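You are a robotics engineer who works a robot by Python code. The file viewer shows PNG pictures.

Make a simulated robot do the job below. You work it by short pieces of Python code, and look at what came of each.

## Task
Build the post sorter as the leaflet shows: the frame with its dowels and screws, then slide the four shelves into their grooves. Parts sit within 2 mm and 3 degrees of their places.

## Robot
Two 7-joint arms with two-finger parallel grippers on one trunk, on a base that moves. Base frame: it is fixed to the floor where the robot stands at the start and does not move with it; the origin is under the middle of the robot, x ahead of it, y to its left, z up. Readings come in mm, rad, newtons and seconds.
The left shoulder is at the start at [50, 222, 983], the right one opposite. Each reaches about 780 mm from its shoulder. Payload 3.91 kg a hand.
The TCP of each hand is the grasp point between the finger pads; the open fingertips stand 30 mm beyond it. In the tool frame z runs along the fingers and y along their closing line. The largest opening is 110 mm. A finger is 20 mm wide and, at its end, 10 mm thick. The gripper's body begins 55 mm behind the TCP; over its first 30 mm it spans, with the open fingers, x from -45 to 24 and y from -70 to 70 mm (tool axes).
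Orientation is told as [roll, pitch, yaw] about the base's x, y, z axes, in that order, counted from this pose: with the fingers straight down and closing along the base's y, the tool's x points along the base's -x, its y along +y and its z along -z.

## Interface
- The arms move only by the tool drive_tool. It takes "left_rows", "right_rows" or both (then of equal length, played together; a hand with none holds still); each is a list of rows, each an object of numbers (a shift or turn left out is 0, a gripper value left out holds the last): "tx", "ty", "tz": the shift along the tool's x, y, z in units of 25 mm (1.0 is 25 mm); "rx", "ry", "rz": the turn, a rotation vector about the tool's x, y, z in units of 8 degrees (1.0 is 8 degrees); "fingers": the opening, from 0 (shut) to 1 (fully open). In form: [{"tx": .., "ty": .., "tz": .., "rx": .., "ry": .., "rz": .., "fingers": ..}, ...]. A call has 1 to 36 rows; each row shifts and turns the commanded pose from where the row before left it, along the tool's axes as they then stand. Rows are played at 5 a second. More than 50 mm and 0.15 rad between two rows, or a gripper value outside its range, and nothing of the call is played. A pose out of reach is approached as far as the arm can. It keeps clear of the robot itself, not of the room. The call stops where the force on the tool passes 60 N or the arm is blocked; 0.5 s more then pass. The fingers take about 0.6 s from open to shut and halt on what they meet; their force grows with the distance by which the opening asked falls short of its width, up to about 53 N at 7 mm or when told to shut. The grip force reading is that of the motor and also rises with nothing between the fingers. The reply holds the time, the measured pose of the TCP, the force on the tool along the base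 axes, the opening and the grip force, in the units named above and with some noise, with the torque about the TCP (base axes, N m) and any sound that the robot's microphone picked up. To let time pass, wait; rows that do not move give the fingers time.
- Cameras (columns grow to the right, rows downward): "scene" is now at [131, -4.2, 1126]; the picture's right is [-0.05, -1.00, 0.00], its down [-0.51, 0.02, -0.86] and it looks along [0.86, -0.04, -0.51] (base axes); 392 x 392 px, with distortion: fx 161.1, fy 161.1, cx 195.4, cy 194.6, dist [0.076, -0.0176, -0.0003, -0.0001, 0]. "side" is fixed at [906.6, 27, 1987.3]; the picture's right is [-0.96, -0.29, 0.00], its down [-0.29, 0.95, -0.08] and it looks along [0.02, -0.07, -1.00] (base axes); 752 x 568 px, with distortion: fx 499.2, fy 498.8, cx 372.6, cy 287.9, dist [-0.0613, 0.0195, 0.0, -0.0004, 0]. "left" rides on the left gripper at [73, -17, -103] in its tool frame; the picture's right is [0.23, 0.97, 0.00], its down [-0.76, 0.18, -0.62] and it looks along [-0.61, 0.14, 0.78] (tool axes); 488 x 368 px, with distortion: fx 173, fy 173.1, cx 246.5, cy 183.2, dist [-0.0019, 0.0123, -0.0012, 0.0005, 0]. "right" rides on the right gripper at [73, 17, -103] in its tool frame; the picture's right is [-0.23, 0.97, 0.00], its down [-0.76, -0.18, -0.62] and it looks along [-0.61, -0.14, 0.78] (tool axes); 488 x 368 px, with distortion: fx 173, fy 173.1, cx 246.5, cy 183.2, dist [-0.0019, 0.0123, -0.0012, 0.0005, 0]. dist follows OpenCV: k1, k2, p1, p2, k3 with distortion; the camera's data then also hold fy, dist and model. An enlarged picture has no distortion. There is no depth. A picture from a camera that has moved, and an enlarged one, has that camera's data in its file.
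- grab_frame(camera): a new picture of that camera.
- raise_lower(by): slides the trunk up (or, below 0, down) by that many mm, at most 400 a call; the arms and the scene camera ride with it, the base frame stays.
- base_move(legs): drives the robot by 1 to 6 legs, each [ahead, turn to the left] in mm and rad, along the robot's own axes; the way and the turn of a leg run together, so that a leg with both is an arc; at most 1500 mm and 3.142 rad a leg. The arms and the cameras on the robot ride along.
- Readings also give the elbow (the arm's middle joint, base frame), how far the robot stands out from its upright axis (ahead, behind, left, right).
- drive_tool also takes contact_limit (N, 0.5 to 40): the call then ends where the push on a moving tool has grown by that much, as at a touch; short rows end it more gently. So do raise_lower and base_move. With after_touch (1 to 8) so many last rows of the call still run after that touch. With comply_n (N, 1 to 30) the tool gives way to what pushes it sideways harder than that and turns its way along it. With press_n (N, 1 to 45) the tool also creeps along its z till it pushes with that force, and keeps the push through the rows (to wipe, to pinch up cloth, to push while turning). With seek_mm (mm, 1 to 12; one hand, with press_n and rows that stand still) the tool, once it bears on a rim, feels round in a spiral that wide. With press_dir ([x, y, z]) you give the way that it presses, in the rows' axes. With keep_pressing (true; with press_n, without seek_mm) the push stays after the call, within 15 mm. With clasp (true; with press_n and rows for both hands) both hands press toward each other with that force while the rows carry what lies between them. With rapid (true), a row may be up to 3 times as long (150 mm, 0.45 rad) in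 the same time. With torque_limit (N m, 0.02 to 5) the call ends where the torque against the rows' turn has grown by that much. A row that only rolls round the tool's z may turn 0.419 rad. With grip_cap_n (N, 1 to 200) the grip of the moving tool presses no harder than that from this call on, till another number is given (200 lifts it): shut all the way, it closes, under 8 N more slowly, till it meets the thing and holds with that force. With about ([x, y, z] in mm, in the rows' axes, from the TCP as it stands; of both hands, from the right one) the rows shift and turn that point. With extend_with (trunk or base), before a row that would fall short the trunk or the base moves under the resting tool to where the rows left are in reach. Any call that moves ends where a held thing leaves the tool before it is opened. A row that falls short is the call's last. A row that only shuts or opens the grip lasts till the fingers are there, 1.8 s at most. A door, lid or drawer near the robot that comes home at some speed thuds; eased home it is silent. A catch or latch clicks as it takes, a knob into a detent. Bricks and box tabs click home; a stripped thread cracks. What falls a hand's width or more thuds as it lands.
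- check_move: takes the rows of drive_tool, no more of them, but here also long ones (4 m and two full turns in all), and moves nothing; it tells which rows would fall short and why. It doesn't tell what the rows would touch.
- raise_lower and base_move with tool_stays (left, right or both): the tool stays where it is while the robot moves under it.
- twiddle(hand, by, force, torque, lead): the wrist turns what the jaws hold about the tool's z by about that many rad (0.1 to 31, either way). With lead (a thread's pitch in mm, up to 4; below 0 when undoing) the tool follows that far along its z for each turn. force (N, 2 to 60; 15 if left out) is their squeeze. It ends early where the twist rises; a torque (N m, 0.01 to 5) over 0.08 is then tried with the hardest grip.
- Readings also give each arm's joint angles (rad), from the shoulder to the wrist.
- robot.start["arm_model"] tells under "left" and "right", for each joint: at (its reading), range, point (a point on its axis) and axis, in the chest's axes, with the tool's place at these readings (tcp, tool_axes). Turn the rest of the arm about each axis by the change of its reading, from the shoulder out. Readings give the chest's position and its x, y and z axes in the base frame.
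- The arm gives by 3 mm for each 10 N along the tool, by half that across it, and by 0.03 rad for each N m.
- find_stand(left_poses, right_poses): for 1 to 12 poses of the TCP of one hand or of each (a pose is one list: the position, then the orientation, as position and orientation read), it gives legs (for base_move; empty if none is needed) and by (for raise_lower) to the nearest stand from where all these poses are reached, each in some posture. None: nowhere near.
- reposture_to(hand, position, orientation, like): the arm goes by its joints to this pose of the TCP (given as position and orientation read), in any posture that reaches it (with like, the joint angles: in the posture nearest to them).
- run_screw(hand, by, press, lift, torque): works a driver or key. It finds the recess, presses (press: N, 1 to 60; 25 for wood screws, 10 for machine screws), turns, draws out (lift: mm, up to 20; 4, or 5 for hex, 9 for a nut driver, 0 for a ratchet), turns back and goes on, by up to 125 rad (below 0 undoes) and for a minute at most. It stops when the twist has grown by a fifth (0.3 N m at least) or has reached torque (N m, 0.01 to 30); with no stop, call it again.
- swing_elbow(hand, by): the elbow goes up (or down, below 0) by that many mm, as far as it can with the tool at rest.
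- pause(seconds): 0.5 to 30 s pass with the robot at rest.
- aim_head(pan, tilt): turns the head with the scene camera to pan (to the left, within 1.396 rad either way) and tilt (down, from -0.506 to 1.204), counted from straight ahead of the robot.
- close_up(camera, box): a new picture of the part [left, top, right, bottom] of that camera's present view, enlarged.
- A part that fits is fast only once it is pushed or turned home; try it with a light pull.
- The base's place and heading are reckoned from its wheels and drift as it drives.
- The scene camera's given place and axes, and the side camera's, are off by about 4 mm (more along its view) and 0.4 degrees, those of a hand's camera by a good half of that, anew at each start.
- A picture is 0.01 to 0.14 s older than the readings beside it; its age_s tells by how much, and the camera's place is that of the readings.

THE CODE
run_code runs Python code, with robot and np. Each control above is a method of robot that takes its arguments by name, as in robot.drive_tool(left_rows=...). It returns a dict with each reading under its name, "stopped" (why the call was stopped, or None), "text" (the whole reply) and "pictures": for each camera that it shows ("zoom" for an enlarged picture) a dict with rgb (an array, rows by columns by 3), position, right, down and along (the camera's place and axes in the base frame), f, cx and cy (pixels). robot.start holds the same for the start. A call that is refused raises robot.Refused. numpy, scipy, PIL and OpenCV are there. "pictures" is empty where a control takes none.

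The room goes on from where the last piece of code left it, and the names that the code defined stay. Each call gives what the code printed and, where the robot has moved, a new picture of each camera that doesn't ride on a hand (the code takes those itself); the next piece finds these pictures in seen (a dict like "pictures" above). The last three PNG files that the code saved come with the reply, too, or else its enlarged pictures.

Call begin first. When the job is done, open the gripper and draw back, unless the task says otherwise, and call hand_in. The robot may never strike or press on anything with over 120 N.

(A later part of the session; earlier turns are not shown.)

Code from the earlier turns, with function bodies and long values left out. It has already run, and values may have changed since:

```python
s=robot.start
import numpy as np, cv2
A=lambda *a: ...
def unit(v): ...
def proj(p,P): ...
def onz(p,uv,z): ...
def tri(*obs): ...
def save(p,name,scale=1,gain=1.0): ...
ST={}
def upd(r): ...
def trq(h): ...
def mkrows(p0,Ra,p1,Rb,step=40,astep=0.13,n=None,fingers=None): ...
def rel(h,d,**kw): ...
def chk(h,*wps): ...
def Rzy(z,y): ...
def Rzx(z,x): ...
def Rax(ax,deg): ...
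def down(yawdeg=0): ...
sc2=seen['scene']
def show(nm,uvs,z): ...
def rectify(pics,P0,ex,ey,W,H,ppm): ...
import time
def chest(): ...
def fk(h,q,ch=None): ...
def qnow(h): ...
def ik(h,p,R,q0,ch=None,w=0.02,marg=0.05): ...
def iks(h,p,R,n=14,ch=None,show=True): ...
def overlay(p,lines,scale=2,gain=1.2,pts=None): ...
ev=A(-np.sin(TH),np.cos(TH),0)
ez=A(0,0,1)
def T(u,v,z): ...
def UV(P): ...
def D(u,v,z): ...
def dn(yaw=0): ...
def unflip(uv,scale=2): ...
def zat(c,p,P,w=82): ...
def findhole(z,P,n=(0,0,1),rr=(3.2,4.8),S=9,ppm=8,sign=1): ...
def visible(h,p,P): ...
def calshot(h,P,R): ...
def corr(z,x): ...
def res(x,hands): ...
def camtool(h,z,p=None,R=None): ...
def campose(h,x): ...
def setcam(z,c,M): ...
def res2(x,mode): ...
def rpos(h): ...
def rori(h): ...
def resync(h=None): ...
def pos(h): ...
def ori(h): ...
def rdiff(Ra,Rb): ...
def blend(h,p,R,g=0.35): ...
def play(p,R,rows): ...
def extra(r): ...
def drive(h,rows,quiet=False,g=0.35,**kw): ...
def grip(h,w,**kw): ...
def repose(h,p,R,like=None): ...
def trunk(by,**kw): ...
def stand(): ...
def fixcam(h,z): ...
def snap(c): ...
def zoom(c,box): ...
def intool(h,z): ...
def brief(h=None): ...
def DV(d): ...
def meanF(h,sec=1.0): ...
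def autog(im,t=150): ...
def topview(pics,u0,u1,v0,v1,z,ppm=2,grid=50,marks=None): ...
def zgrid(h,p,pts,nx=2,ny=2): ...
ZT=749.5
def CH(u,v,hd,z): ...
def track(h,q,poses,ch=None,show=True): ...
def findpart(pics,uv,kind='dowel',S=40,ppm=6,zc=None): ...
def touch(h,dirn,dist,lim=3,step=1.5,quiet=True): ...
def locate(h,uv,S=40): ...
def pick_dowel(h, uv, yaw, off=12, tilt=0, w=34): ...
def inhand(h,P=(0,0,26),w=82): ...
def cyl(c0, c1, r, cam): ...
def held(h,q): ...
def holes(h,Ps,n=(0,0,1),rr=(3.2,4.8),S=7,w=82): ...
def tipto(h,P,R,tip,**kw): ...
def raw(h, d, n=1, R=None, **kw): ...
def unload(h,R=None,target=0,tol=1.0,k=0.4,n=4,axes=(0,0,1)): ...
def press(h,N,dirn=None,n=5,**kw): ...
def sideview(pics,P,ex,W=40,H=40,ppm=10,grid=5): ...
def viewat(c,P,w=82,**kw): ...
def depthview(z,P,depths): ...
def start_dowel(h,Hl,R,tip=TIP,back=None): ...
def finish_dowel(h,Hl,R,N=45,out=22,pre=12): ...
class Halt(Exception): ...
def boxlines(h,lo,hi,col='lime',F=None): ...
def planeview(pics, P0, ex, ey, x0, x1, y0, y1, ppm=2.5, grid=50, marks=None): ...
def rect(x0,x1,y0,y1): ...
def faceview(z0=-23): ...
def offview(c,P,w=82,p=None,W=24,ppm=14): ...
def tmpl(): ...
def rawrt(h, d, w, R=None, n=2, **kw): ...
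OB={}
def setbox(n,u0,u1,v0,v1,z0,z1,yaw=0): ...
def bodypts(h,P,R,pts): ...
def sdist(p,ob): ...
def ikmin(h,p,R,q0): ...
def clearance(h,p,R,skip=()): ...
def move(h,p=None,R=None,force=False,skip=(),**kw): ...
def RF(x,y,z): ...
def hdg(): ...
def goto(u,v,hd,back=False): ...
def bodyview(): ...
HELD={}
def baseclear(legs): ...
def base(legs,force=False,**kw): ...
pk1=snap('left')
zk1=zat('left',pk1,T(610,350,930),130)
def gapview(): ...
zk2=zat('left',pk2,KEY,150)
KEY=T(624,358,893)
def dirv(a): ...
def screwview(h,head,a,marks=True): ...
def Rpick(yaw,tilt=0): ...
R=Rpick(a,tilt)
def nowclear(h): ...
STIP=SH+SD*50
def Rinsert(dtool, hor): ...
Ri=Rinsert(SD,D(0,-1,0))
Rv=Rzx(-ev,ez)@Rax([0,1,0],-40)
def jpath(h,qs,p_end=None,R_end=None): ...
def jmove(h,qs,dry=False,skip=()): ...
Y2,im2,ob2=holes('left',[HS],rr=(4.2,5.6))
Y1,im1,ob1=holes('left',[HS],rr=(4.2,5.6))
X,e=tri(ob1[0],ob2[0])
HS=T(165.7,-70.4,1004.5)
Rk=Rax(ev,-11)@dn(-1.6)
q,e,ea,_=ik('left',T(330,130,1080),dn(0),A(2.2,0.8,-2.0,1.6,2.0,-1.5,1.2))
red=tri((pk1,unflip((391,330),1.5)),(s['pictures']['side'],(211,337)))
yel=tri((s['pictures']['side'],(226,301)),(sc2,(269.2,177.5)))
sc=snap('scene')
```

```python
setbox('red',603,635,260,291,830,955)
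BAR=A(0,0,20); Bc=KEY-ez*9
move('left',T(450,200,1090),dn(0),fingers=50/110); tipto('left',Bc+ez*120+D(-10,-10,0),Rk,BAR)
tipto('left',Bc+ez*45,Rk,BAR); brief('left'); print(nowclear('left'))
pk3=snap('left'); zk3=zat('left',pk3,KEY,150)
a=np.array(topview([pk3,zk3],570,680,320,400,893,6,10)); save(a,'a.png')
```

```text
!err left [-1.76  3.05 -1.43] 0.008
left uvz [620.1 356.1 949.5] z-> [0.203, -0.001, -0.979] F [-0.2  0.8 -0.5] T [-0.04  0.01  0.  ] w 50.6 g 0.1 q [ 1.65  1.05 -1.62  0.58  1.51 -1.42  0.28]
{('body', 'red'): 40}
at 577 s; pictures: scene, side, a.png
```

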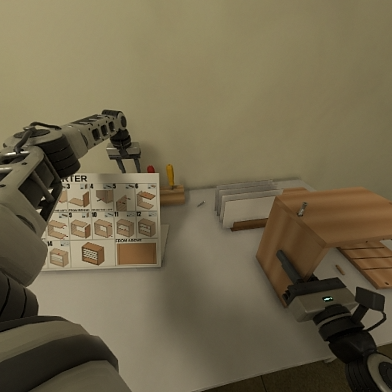

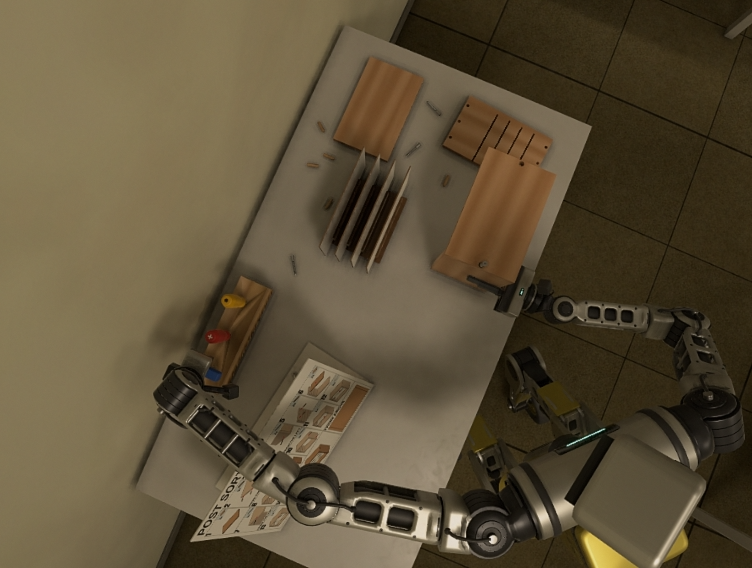

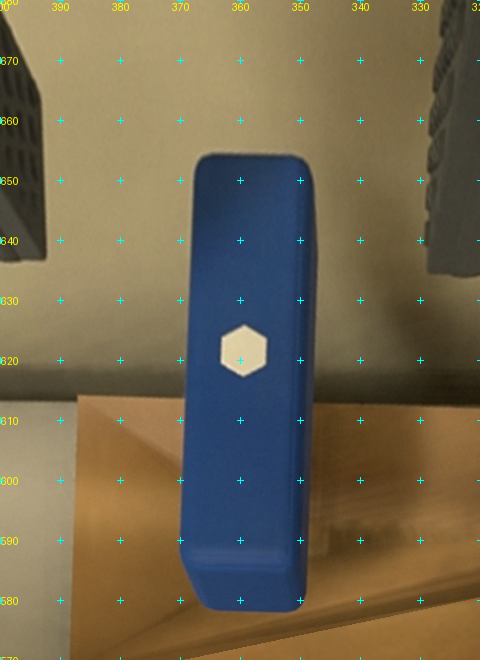

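```python
X,e=tri((zk1,proj(zk1,T(597.3,348.8,940))),(zk2,proj(zk2,T(624,358,893))),(zk3,proj(zk3,T(621.6,359.4,893)))); print(UV(X),e)
KEY=T(625,360,889); Bc=KEY-ez*9
tipto('left',Bc+ez*0,Rk,BAR,step=6,contact_limit=4,skip=('key','red')); brief('left'); print(nowclear('left'))
grip('left',0); brief('left'); KEYPOSE=(pos('left'),ori('left'))
raw('left',ez*25,5,Rk,contact_limit=6); brief('left')
p=snap('left'); save(p['rgb'][::-1,::-1],'a.png',1.6,1.2); z=zat('left',p,T(625,360,850),120); save(z['rgb'][::-1,::-1],'b.png',1.4,1.6)
```

```text
[616.81 358.07 903.96] [1.64, 1.77, 2.19]
  near: left [621. 360. 900.] {('fore', 'leaflet'): 24}
left uvz [622.8 357.6 899.9] z-> [0.192, -0.001, -0.981] F [-0.5 -0.5 -0.1] T [-0.02 -0.02  0.04] w 50.6 g 0.1 q [ 1.51  1.02 -1.58  0.5   1.55 -1.33  0.24]
{('fore', 'leaflet'): 24, ('body', 'red'): -3}
left uvz [622.9 357.2 899.7] z-> [0.192, -0.001, -0.981] F [-0.3  0.5  0.1] T [ 0.01 -0.01 -0.01] w 20.9 g 53.0 q [ 1.51  1.01 -1.58  0.5   1.55 -1.33  0.24]
left uvz [622.3 357.6 925.4] z-> [0.192, -0.001, -0.981] F [-0.4 -1.6 -1.1] T [-0.02 -0.03  0.03] w 20.9 g 53.0 q [ 1.57  1.02 -1.57  0.51  1.52 -1.39  0.24]
at 582 s; pictures: scene, side, a.png, b.png
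```

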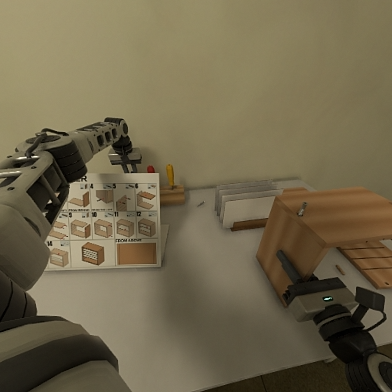

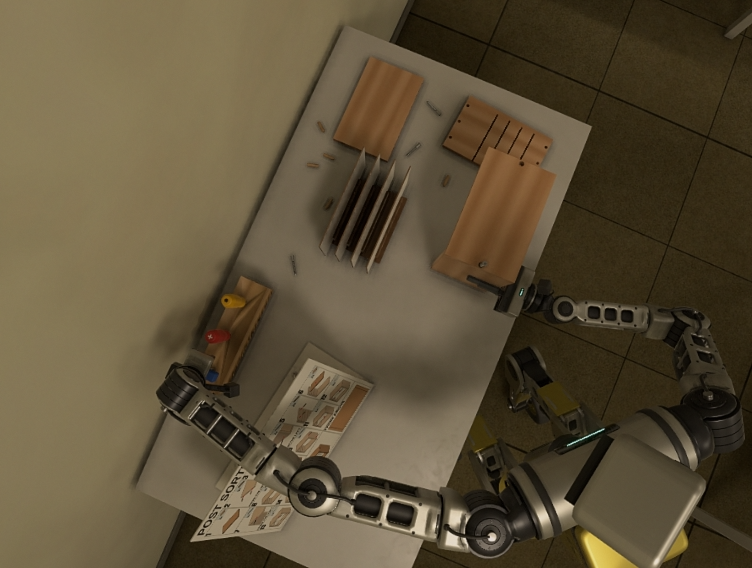

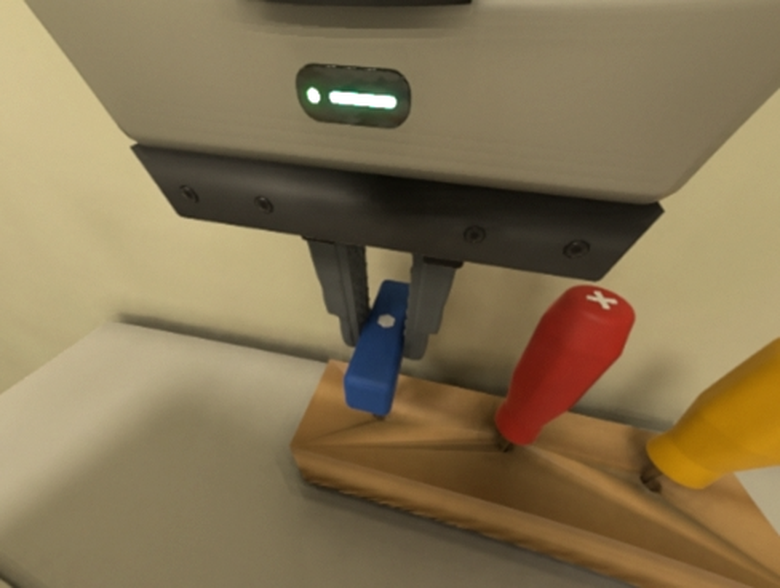

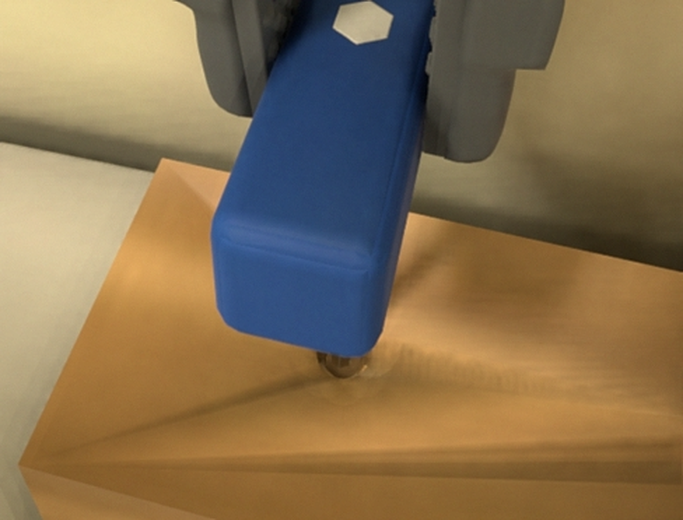

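```python
raw('left',D(-0,-0.5,0),1,Rk)
raw('left',ez*50,10,Rk,contact_limit=6); brief('left'); pA_=snap('left'); zA_=zat('left',pA_,T(625,360,830),100)
raw('left',ez*50,5,Rk,contact_limit=6); brief('left'); pB_=snap('left'); zB_=zat('left',pB_,T(625,360,830),100)
OB.pop('key'); HELD['left']=[A(20,0,130)]
move('left',T(600,330,1130),Rk); move('left',T(450,170,1170),dn(0)); move('left',T(250,80,1160),dn(90)); brief('left')
upd(robot.aim_head(pan=0.55,tilt=0.3))
sc=snap('scene'); z=zat('scene',sc,held('left',(0,0,60)),110); zk=z
R=ori('left'); planeview([z],pos('left'),R[:,0],-R[:,2],-70,70,-160,50,ppm=3.5,grid=10).save('a.png')
save(np.hstack([zA_['rgb'][::-1,::-1],zB_['rgb'][::-1,::-1]]),'b.png',1,1.6)
```

```text
left uvz [622.6 356.9 975.8] z-> [0.194, -0.0, -0.981] F [ 0.1 -0.1 -0.5] T [0.01 0.01 0.01] w 20.9 g 53.1 q [ 1.69  0.99 -1.56  0.46  1.46 -1.49  0.21]
left uvz [ 622.   357.6 1025.9] z-> [0.192, -0.001, -0.981] F [-1.   0.3 -1.1] T [-0.02 -0.02  0.02] w 20.9 g 53.0 q [ 1.81  0.91 -1.56  0.31  1.39 -1.58  0.14]
Traceback (most recent call last):
  File "code89", line 6, in <module>
    move('left',T(600,330,1130),Rk); move('left',T(450,170,1170),dn(0)); move('left',T(250,80,1160),dn(90)); brief('left')
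    ~~~~^^^^^^^^^^^^^^^^^^^^^^^^^^^
  File "code64", line 50, in move
    return _move(h,p,R,**kw)
  File "code47", line 11, in move
    if 'every row is in reach' not in t: raise Halt(h+' '+str(UV(p).round())+' '+t)
                                         ^^^^^^^^^^^^^^^^^^^^^^^^^^^^^^^^^^^^^^^^^^
Halt: left [ 600.  330. 1130.] left hand would fall short: row 3 (row 3: the arm is stretched; short by 24.0 mm and 0.0 rad; the last pose is in reach with the trunk moved by 50.0 mm; with extend_with the robot looks for a place from which the rows are in reach)
at 587 s; pictures: scene, side, 982_zoom.png, 985_zoom.png
```

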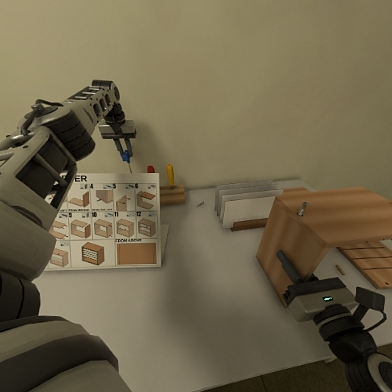

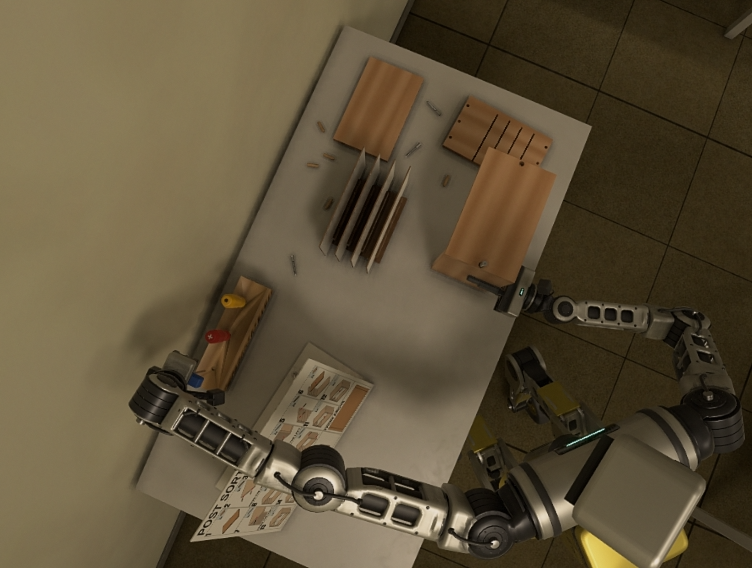

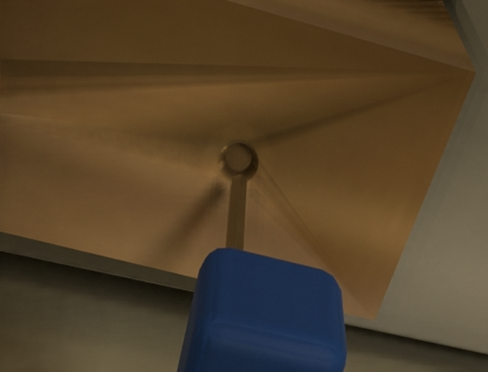

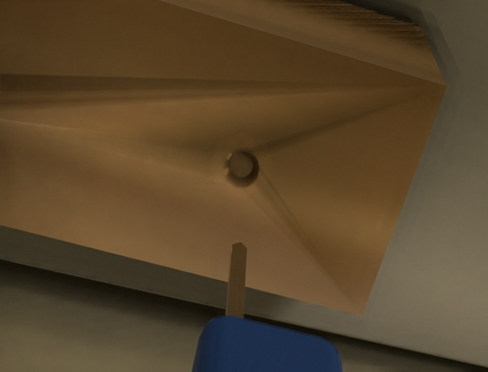

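```python
move('left',T(555,350,1080),Rk); move('left',T(520,150,1130),Rax(ev,-5)@dn(0)); move('left',T(380,110,1150),dn(20)); move('left',T(250,80,1160),dn(75)); brief('left')
upd(robot.aim_head(pan=0.55,tilt=0.3))
def keyview(w=110):
    sc=snap('scene'); z=zat('scene',sc,held('left',(0,0,65)),w); R=ori('left'); print('view dir in tool',R.T@unit(pos('left')-z['position']))
    return planeview([z],pos('left'),R[:,0],-R[:,2],-60,60,-150,40,ppm=4,grid=10),z
im,z=keyview(); im.save('a.png')
```

```text
left uvz [ 250.9   80.  1157.3] z-> [-0.0, 0.002, -1.0] F [-0.5  0.  -1.3] T [-0.01  0.03 -0.01] w 20.9 g 53.4 q [ 2.44  0.65 -2.    1.58  2.23 -1.72  2.92]
view dir in tool [ 0.07 -0.94  0.34]
at 595 s; pictures: scene, side, a.png
```

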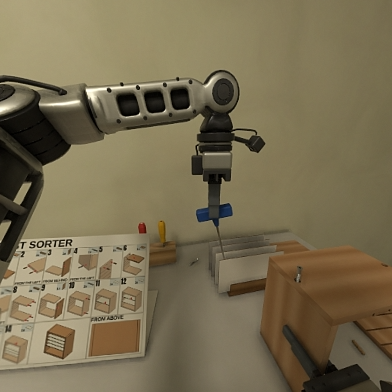

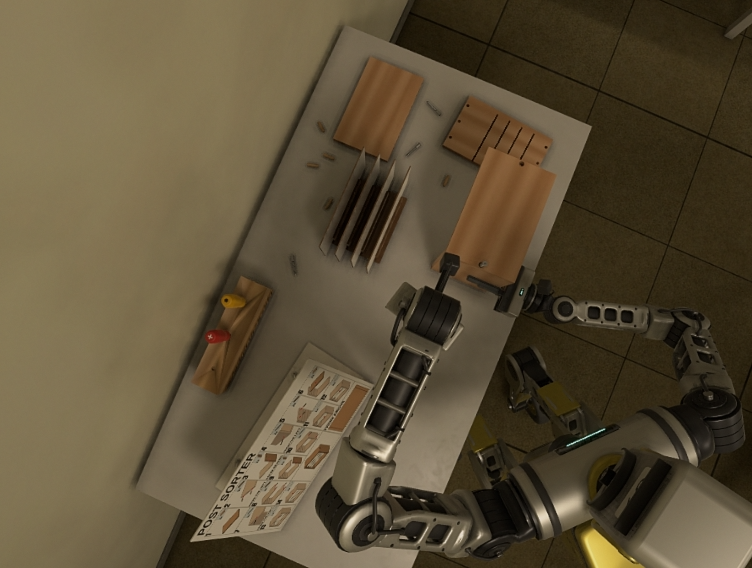

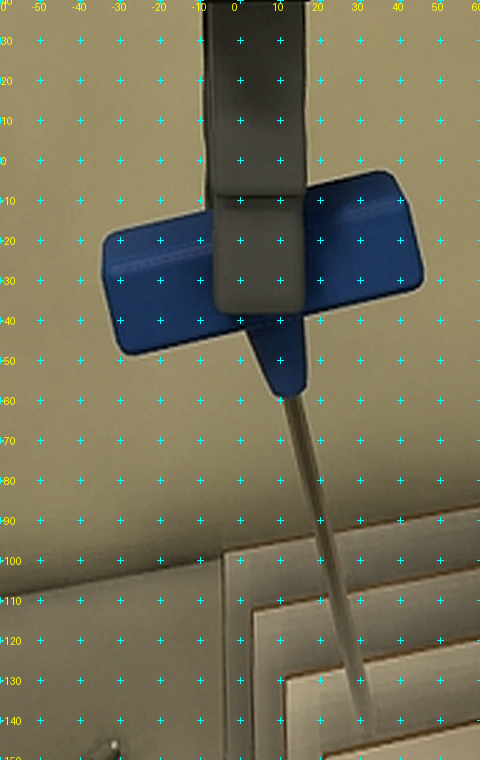

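```python
KT=A(29,0,143); KD=unit(A(0.231,0,1))
Rs0=dn(60)@Rax([0,1,0],-13); print(DV(Rs0@KD))
Pt=T(230,110,ZT)
tipto('left',Pt+ez*120,Rs0,KT); tipto('left',Pt+ez*10,Rs0,KT); print(touch('left',-ez,20,lim=3),UV(held('left',KT)))
grip('left',0,grip_cap_n=6); upd(robot.pause(seconds=1)); brief('left')
for i in range(4):
    raw('left',-ez*2.5,3,Rs0); print(meanF('left',0.5),UV(rpos('left')))
im,z=keyview(); im.save('a.png')
```

```text
[-0. -0. -1.]
True [228.56 110.16 746.54]
left uvz [227.4 106.4 892.4] z-> [0.11, 0.195, -0.975] F [-0.5 -0.6 -0.8] T [-0.    0.01  0.03] w 21.8 g 9.7 q [ 2.09  0.58 -2.32  1.98  1.8  -1.24  3.  ]
[-0.28  0.22  3.  ] [227.44 106.26 892.4 ]
[ 0.21  0.68 11.86] [227.42 106.36 893.9 ]
[-0.17  0.44 15.94] [227.67 105.98 892.5 ]
[-0.2   0.04  7.45] [228.09 106.73 888.4 ]
view dir in tool [ 0.03 -0.6   0.8 ]
at 608 s; pictures: scene, side, a.png
```

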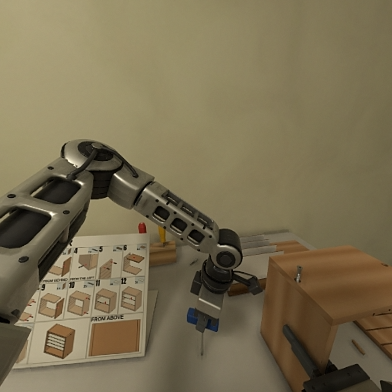

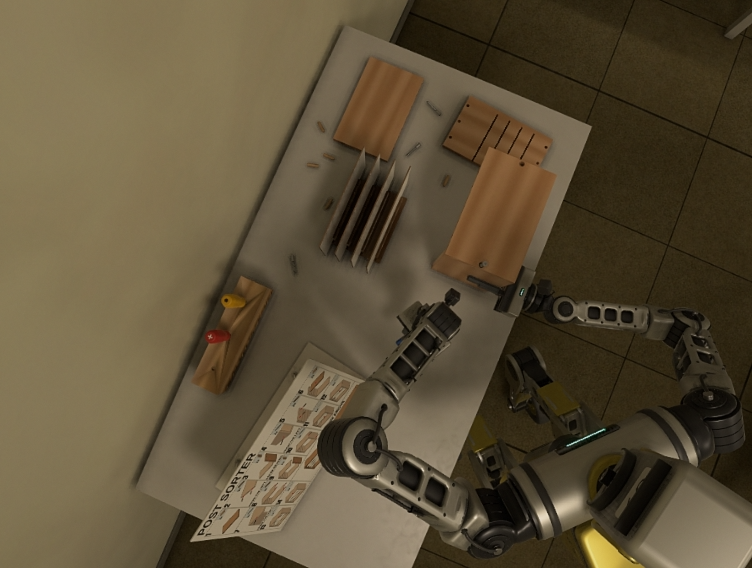

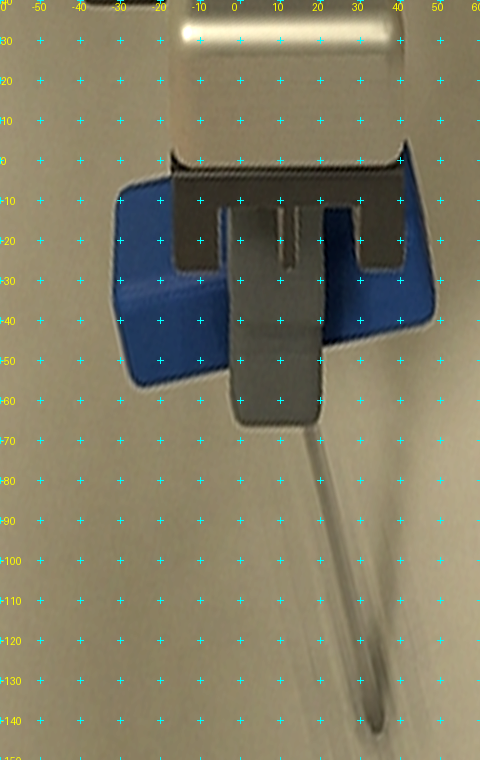

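```python
raw('left',-ez*3,3,Rs0); print(meanF('left',0.5),UV(rpos('left')))
def turn_about(h,w,about,n,R=None,**kw):
    R=rori(h) if R is None else R; a=R.T@np.array(w,float)/np.radians(8)/n
    r=upd(robot.drive_tool(**{h+'_rows':[dict(rx=float(a[0]),ry=float(a[1]),rz=float(a[2]))]*n},about=[float(x) for x in about],**kw)); resync(h)
    if r['stopped'] or extra(r): print('  >',r['stopped'],extra(r))
    return r
turn_about('left',-ez*np.radians(25),(0,0,19),8); print(meanF('left',0.5),UV(rpos('left')))
yax=rori('left')[:,1]
for i in range(3):
    turn_about('left',yax*np.radians(13/3),(0,0,19),5); print(meanF('left',0.5),UV(rpos('left')),DV(rori('left')[:,2]))
grip('left',0,grip_cap_n=200); raw('left',ez*40,4); resync('left')
move('left',T(250,90,1050),dn(40)); move('left',T(250,80,1160),dn(68)); im,z=keyview(); im.save('a.png'); brief('left')
```

```text
[-0.56  0.52  8.22] [227.43 105.45 884.8 ]
[-0.76 -0.31  4.65] [224.39 107.42 883.6 ]
[-0.24  0.35  4.28] [227.46 108.77 883.4 ] [ 0.13  0.09 -0.99]
[0.32 0.73 4.29] [226.46 108.66 882.8 ] [ 0.07  0.04 -1.  ]
[0.3  0.29 3.24] [230.21 111.1  882.9 ] [ 0.  0. -1.]
view dir in tool [-0.04 -0.94  0.33]
left uvz [ 250.2   79.3 1161.3] z-> [-0.002, -0.002, -1.0] F [ 0.5 -0.1 -0.8] T [-0.01  0.02  0.01] w 21.2 g 49.6 q [ 2.42  0.66 -1.96  1.57  2.22 -1.74  2.81]
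at 622 s; pictures: scene, side, a.png
```

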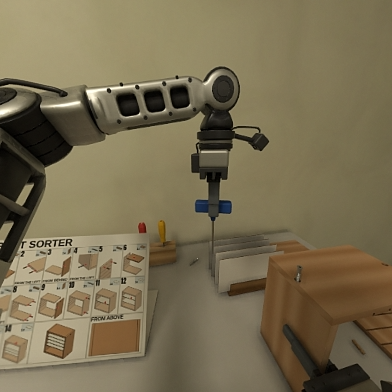

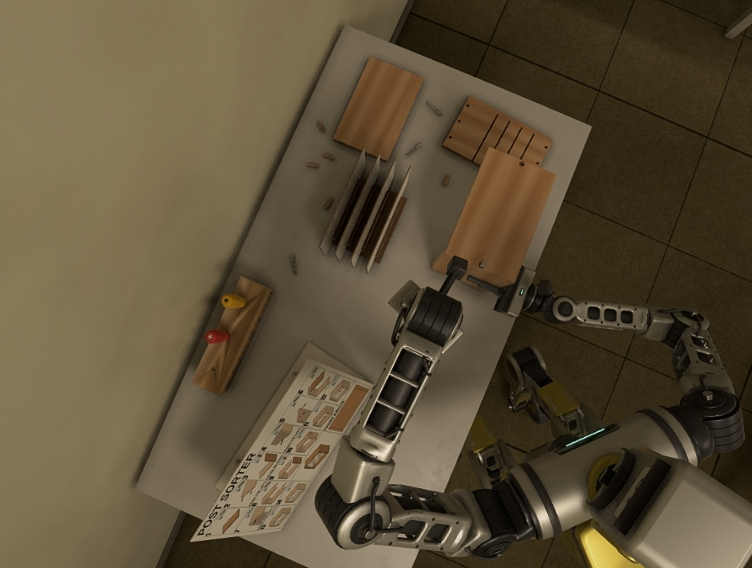

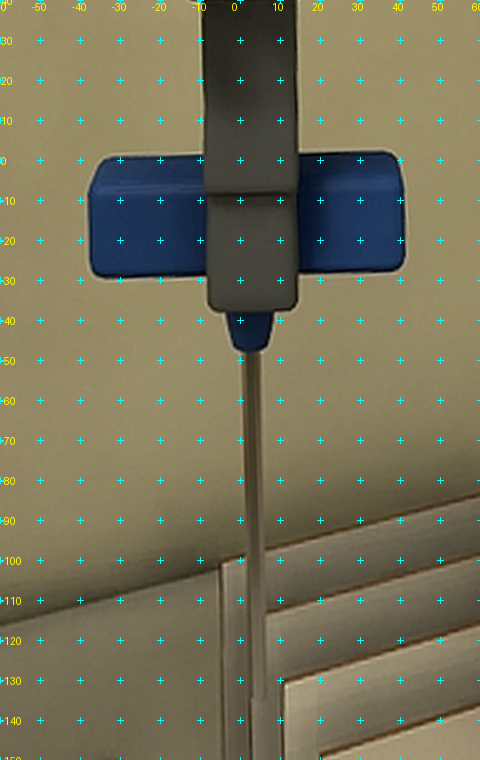

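```python
KT=A(0.5,0,133.4); HELD['left']=[KT]
HD=HS+ez*31
move('left',T(215,20,1190),dn(0)); move('left',T(175,-30,1185),dn(0),skip=('screw',)); brief('left')
zt=inhand('left',KT); 
p1=snap('left'); z1=zat('left',p1,HD)
save(np.hstack([np.array(overlay(zt,[],scale=1,gain=1.6,pts=[(KT,'red')])),np.array(overlay(z1,[],scale=1,gain=1.6,pts=[(HD,'red')]))]),'a.png',1.2)
```

```text
left uvz [ 174.3  -30.4 1184.1] z-> [-0.0, 0.002, -1.0] F [ 0.7 -0.  -0.8] T [ 0.   -0.02 -0.01] w 21.2 g 48.9 q [ 2.24  0.26 -1.7   1.23  2.17 -1.83  1.78]
at 627 s; pictures: scene, side, a.png
```

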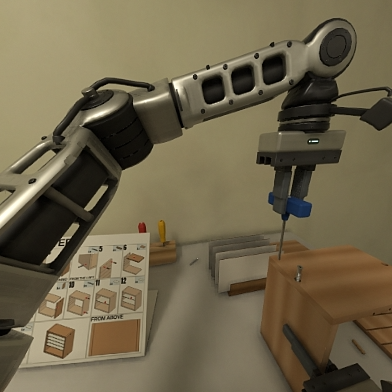

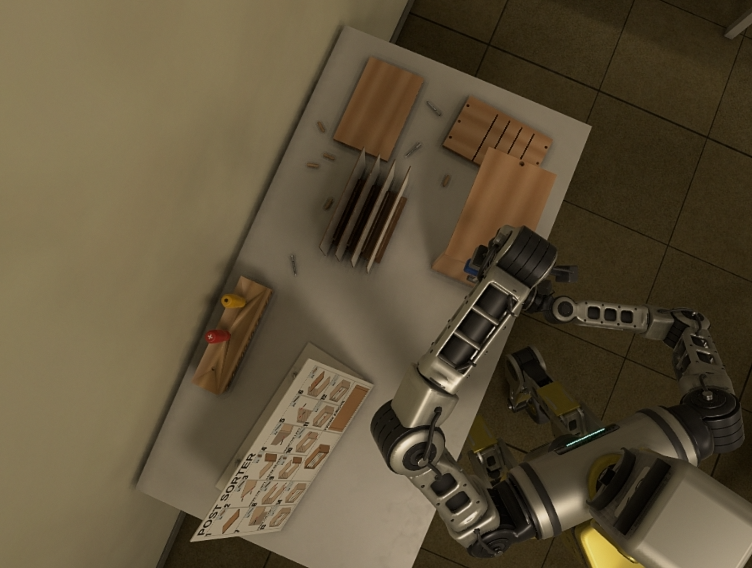

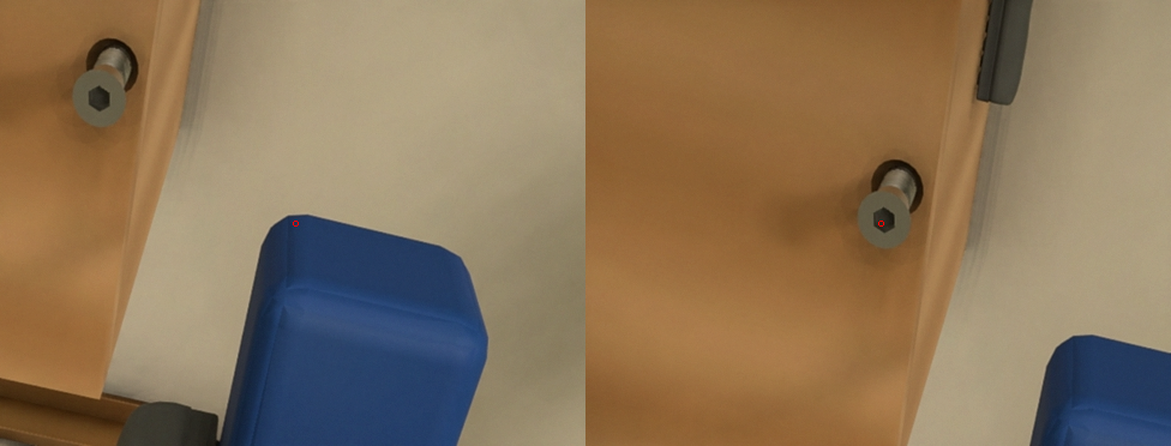

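```python
HD=onz(z1,((884-586)/1.2,219.5/1.2),HD[2]); print(UV(HD))
tipto('left',HD+ez*15,dn(0),KT,skip=('screw',)); tipto('left',HD+ez*5,dn(0),KT,step=5); upd(robot.pause(seconds=0.5))
a=offview('scene',HD,66)
tipto('left',HD+ez*5,dn(-90),KT,skip=('screw',)); upd(robot.pause(seconds=0.5)); b=offview('scene',HD,66)
tipto('left',HD+ez*5,dn(-180),KT,skip=('screw',)); upd(robot.pause(seconds=0.5)); c_=offview('scene',HD,66)
save(np.hstack([a,b,c_]),'a.png',1.1); brief('left')
```

```text
[ 164.88  -70.12 1035.5 ]
left uvz [ 165.1  -71.  1174.1] z-> [-0.001, -0.001, -1.0] F [-0.4  0.8 -0.2] T [ 0.   -0.02 -0.02] w 21.2 g 48.8 q [ 2.1   0.14 -1.53  1.07  1.99 -1.91 -1.35]
at 637 s; pictures: scene, side, a.png
```

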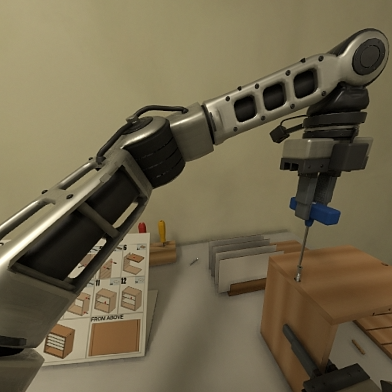

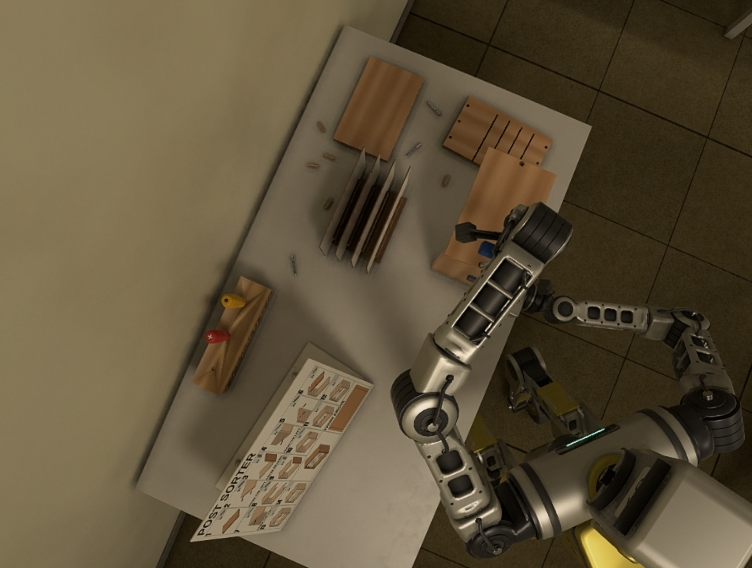

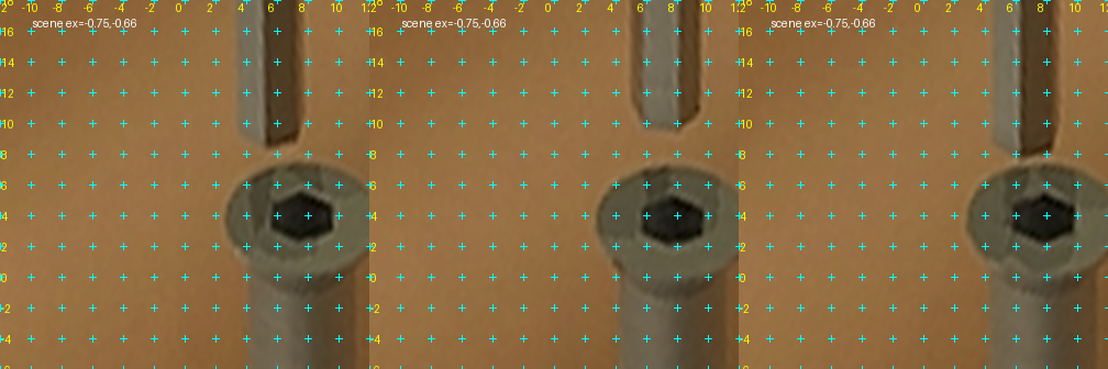

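```python
raw('left',D(-0.75,-0.66,0)*0.9+ez*0.5,2)
r=upd(robot.run_screw(hand='left',by=20,press=25,lift=5,torque=2.0)); resync(); print(r['text'][:0],r['stopped'],extra(r)); 
print([l for l in r['text'].split('\n') if 'turn' in l or 'sound' in l or 'twist' in l]); brief()
print('tip',UV(held('left',KT)))
sc=snap('scene'); save(zat('scene',sc,HS+ez*20,66),'a.png',1.3,1.3)
```

```text
None []
['turned: 12.584']
left uvz [ 166.6  -71.5 1166.5] z-> [0.006, -0.008, -1.0] F [ 0.2  0.7 -0.7] T [ 0.   -0.04  0.  ] w 21.2 g 49.2 q [ 1.96  0.12 -1.3   1.08  1.78 -2.02 -2.45]
right uvz [134.  -70.1 881.5] z-> [0.999, -0.002, 0.034] F [ 1.5  0.6 -1.3] T [ 0.45 -0.56  0.01] w 14.7 g 53.6 q [ 0.39  0.61 -1.04  1.96  2.26  0.29  1.52]
tip [ 167.58  -73.09 1033.11]
at 702 s; pictures: scene, side, a.png
```

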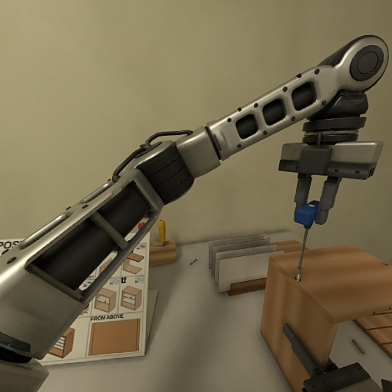

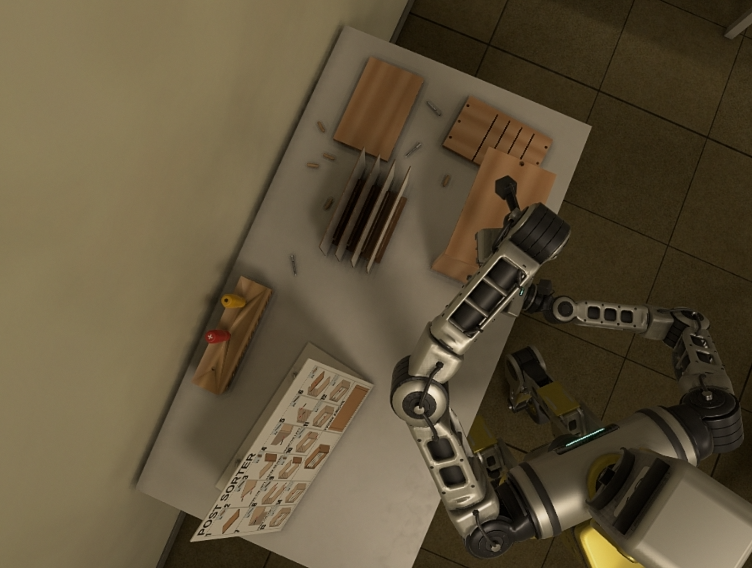

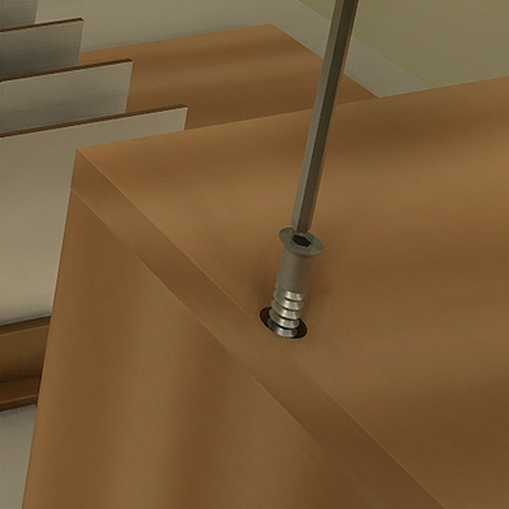

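```python
print([ (k,v) for k,v in r.items() if k not in ST or k in('turned',)], [l for l in r['text'].split('\n')][-6:])
def upright(h,tip,dz=0,xy=None):
    P=held(h,tip); 
    if xy is not None: P[:2]=xy[:2]
    R=ori(h); R2=Rzx(-ez,R[:,0]); tipto(h,P+ez*dz,R2,tip,step=5)
upright('left',KT,2); upd(robot.swing_elbow(hand='left',by=40)); resync('left'); brief('left')
def screw(h,by=70,torque=2.0,press=25):
    t0=ST['t']; r=upd(robot.run_screw(hand=h,by=by,press=press,lift=5,torque=torque)); resync()
    print('turned',r.get('turned'),'in',round(r['t']-t0),'s; stop:',r['stopped'],extra(r),[ (k,v) for k,v in r.items() if 'sound' in k or 'heard' in k or 'amiss' in k or 'twist' in k],'tip',UV(held(h,KT)).round(1),'z',DV(rori(h)[:,2]).round(3),'T',trq(h)); return r
r=screw('left'); brief('right')
sc=snap('scene'); save(zat('scene',sc,HS+ez*20,66),'a.png',1.3,1.3)
```

```text
[('turned', 12.584), ('pictures', {})] ['stands out: [565.0, 293.0, 309.0, 447.0]', 'chest position: [422.1, 194.6, 1108.8]', 'chest axes: [[0.6287, -0.7776, -0.0002], [0.7776, 0.6287, 0.0001], [0.0, -0.0002, 1.0]]', 'head pan, tilt: [0.548, 0.3]', 'stops so far: 3', 'turned: 12.584']
left uvz [ 166.   -73.4 1170.5] z-> [0.008, -0.001, -1.0] F [-0.8  1.3 -1.4] T [-0.04 -0.02 -0.01] w 21.2 g 49.5 q [ 2.13  0.12 -1.61  1.05  2.04 -1.87 -2.52]
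turned 12.915 in 53 s; stop: None [] [] tip [ 166.5  -73.6 1027.6] z [-0.   -0.01 -1.  ] T [-0.05  0.    0.04]
right uvz [133.9 -70.1 881.5] z-> [0.999, -0.005, 0.033] F [-0.4  0.2 -1.2] T [ 0.42 -0.25 -0.01] w 14.7 g 53.4 q [ 0.39  0.61 -1.04  1.96  2.26  0.29  1.51]
at 756 s; pictures: scene, side, a.png
```

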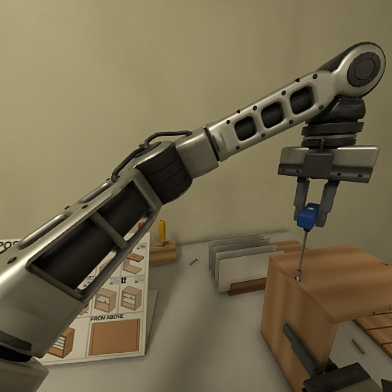

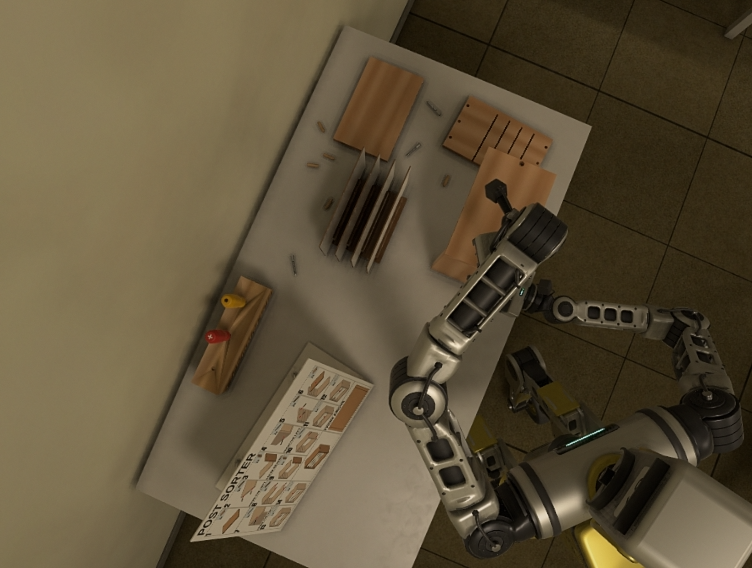

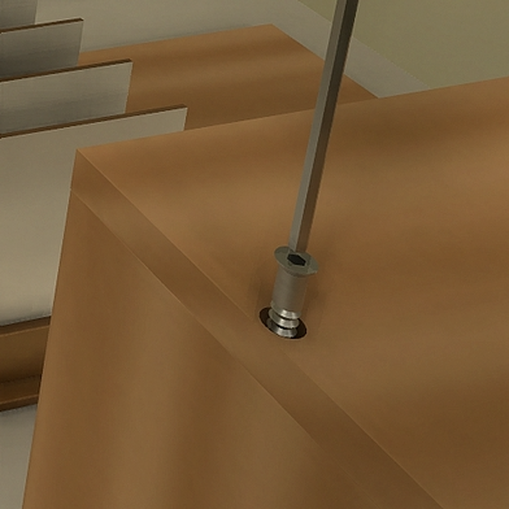

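```python
t0=time.time()
for i in range(2):
    upright('left',KT,2); r=screw('left')
    if r['stopped']: break
print(time.time()-t0); brief('right')
sc=snap('scene'); save(zat('scene',sc,HS+ez*10,66),'a.png',1.3,1.3)
```

```text
turned 13.055 in 53 s; stop: None [] [] tip [ 166.   -73.2 1021.9] z [-0. -0. -1.] T [ 0.02 -0.02  0.02]
turned 8.831 in 63 s; stop: the bit has found no recess [] [] tip [ 166.1  -70.9 1013.9] z [-0. -0. -1.] T [-0.08 -0.05  0.01]
242.4816608428955
right uvz [133.6 -69.8 881.3] z-> [0.999, -0.004, 0.033] F [-0.4 -0.8  2. ] T [0.27 0.43 0.06] w 14.7 g 53.2 q [ 0.39  0.61 -1.04  1.96  2.25  0.28  1.52]
at 873 s; pictures: scene, side, a.png
```

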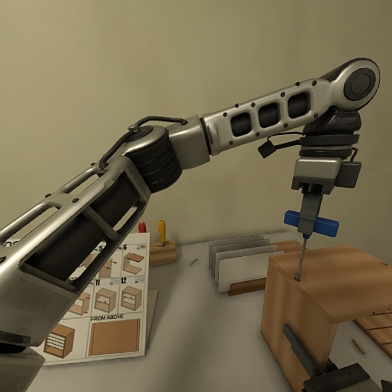

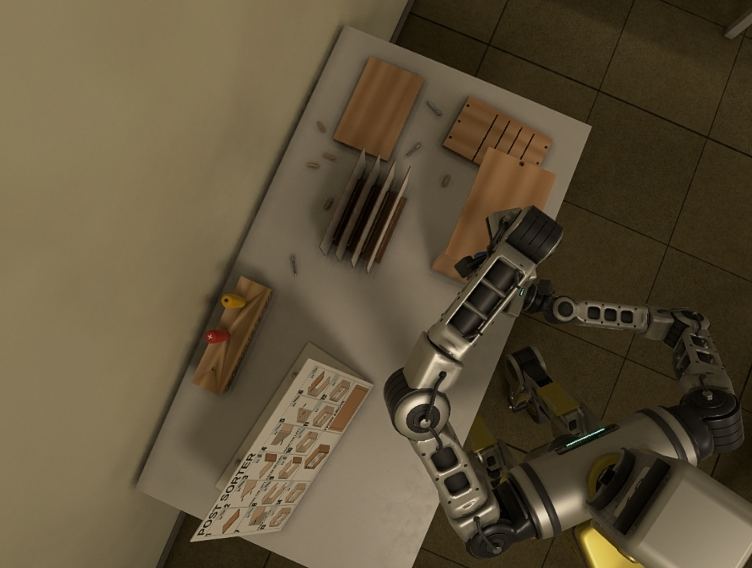

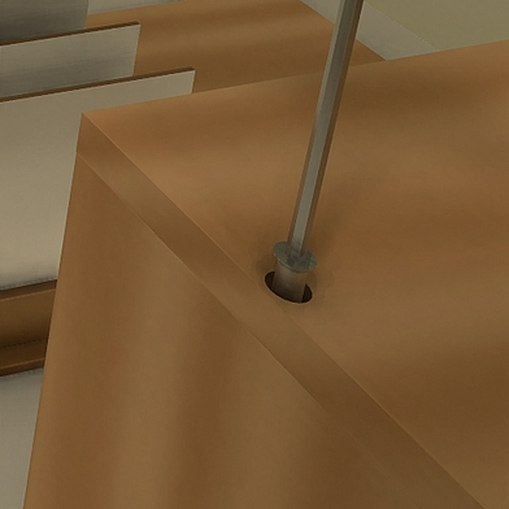

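```python
upright('left',KT,4); r=screw('left')
sc=snap('scene'); save(zat('scene',sc,HS+ez*10,66),'a.png',1.3,1.3); brief('right')
```

```text
turned 6.091 in 47 s; stop: None [] [] tip [ 166.6  -71.  1018.9] z [-0.   -0.01 -1.  ] T [ 0.01  0.01 -0.02]
right uvz [133.8 -70.3 881.4] z-> [0.999, -0.007, 0.032] F [ 1.  -0.9 -2.4] T [ 0.3  -0.57 -0.13] w 14.7 g 53.4 q [ 0.39  0.61 -1.04  1.96  2.25  0.29  1.51]
at 920 s; pictures: scene, side, a.png
```

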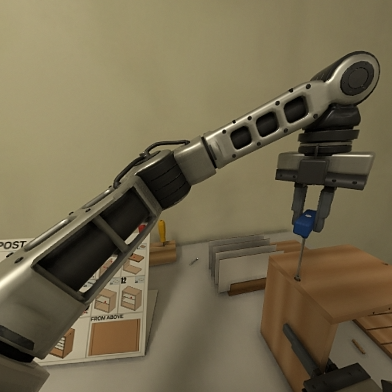

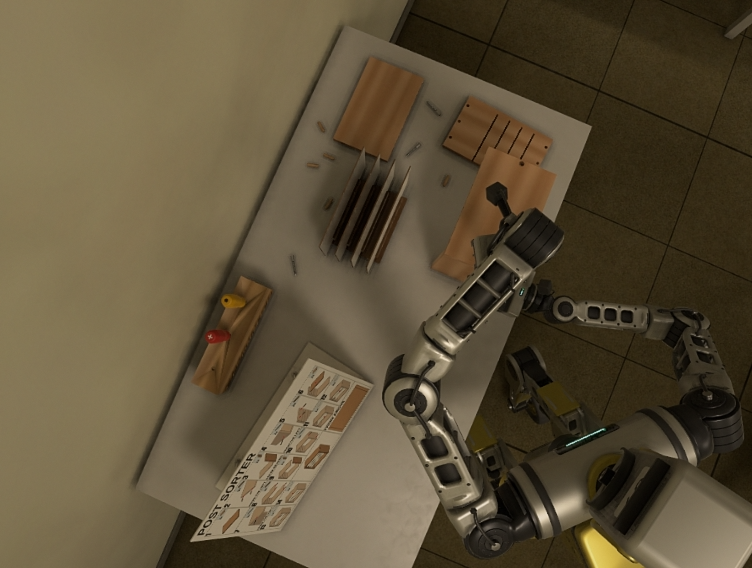

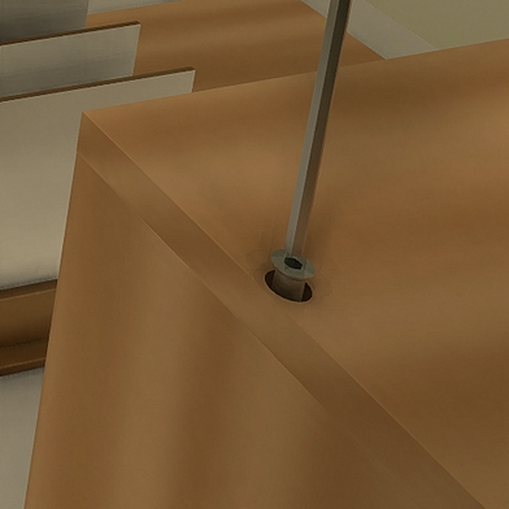

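```python
upright('left',KT,6); P=held('left',KT); move('left',None,dn(-135),skip=('screw',)); 
im,z=keyview(); a=np.array(im); b=offview('scene',HS,66,W=30,ppm=20)
o=np.zeros((max(a.shape[0],b.shape[0]),a.shape[1]+b.shape[1],3),np.uint8); o[:a.shape[0],:a.shape[1]]=a; o[:b.shape[0],a.shape[1]:]=b; save(o,'a.png'); print(UV(held('left',KT)))
```

```text
view dir in tool [-0.06  0.95  0.32]
[ 167.79  -70.52 1024.68]
at 925 s; pictures: scene, side, a.png
```

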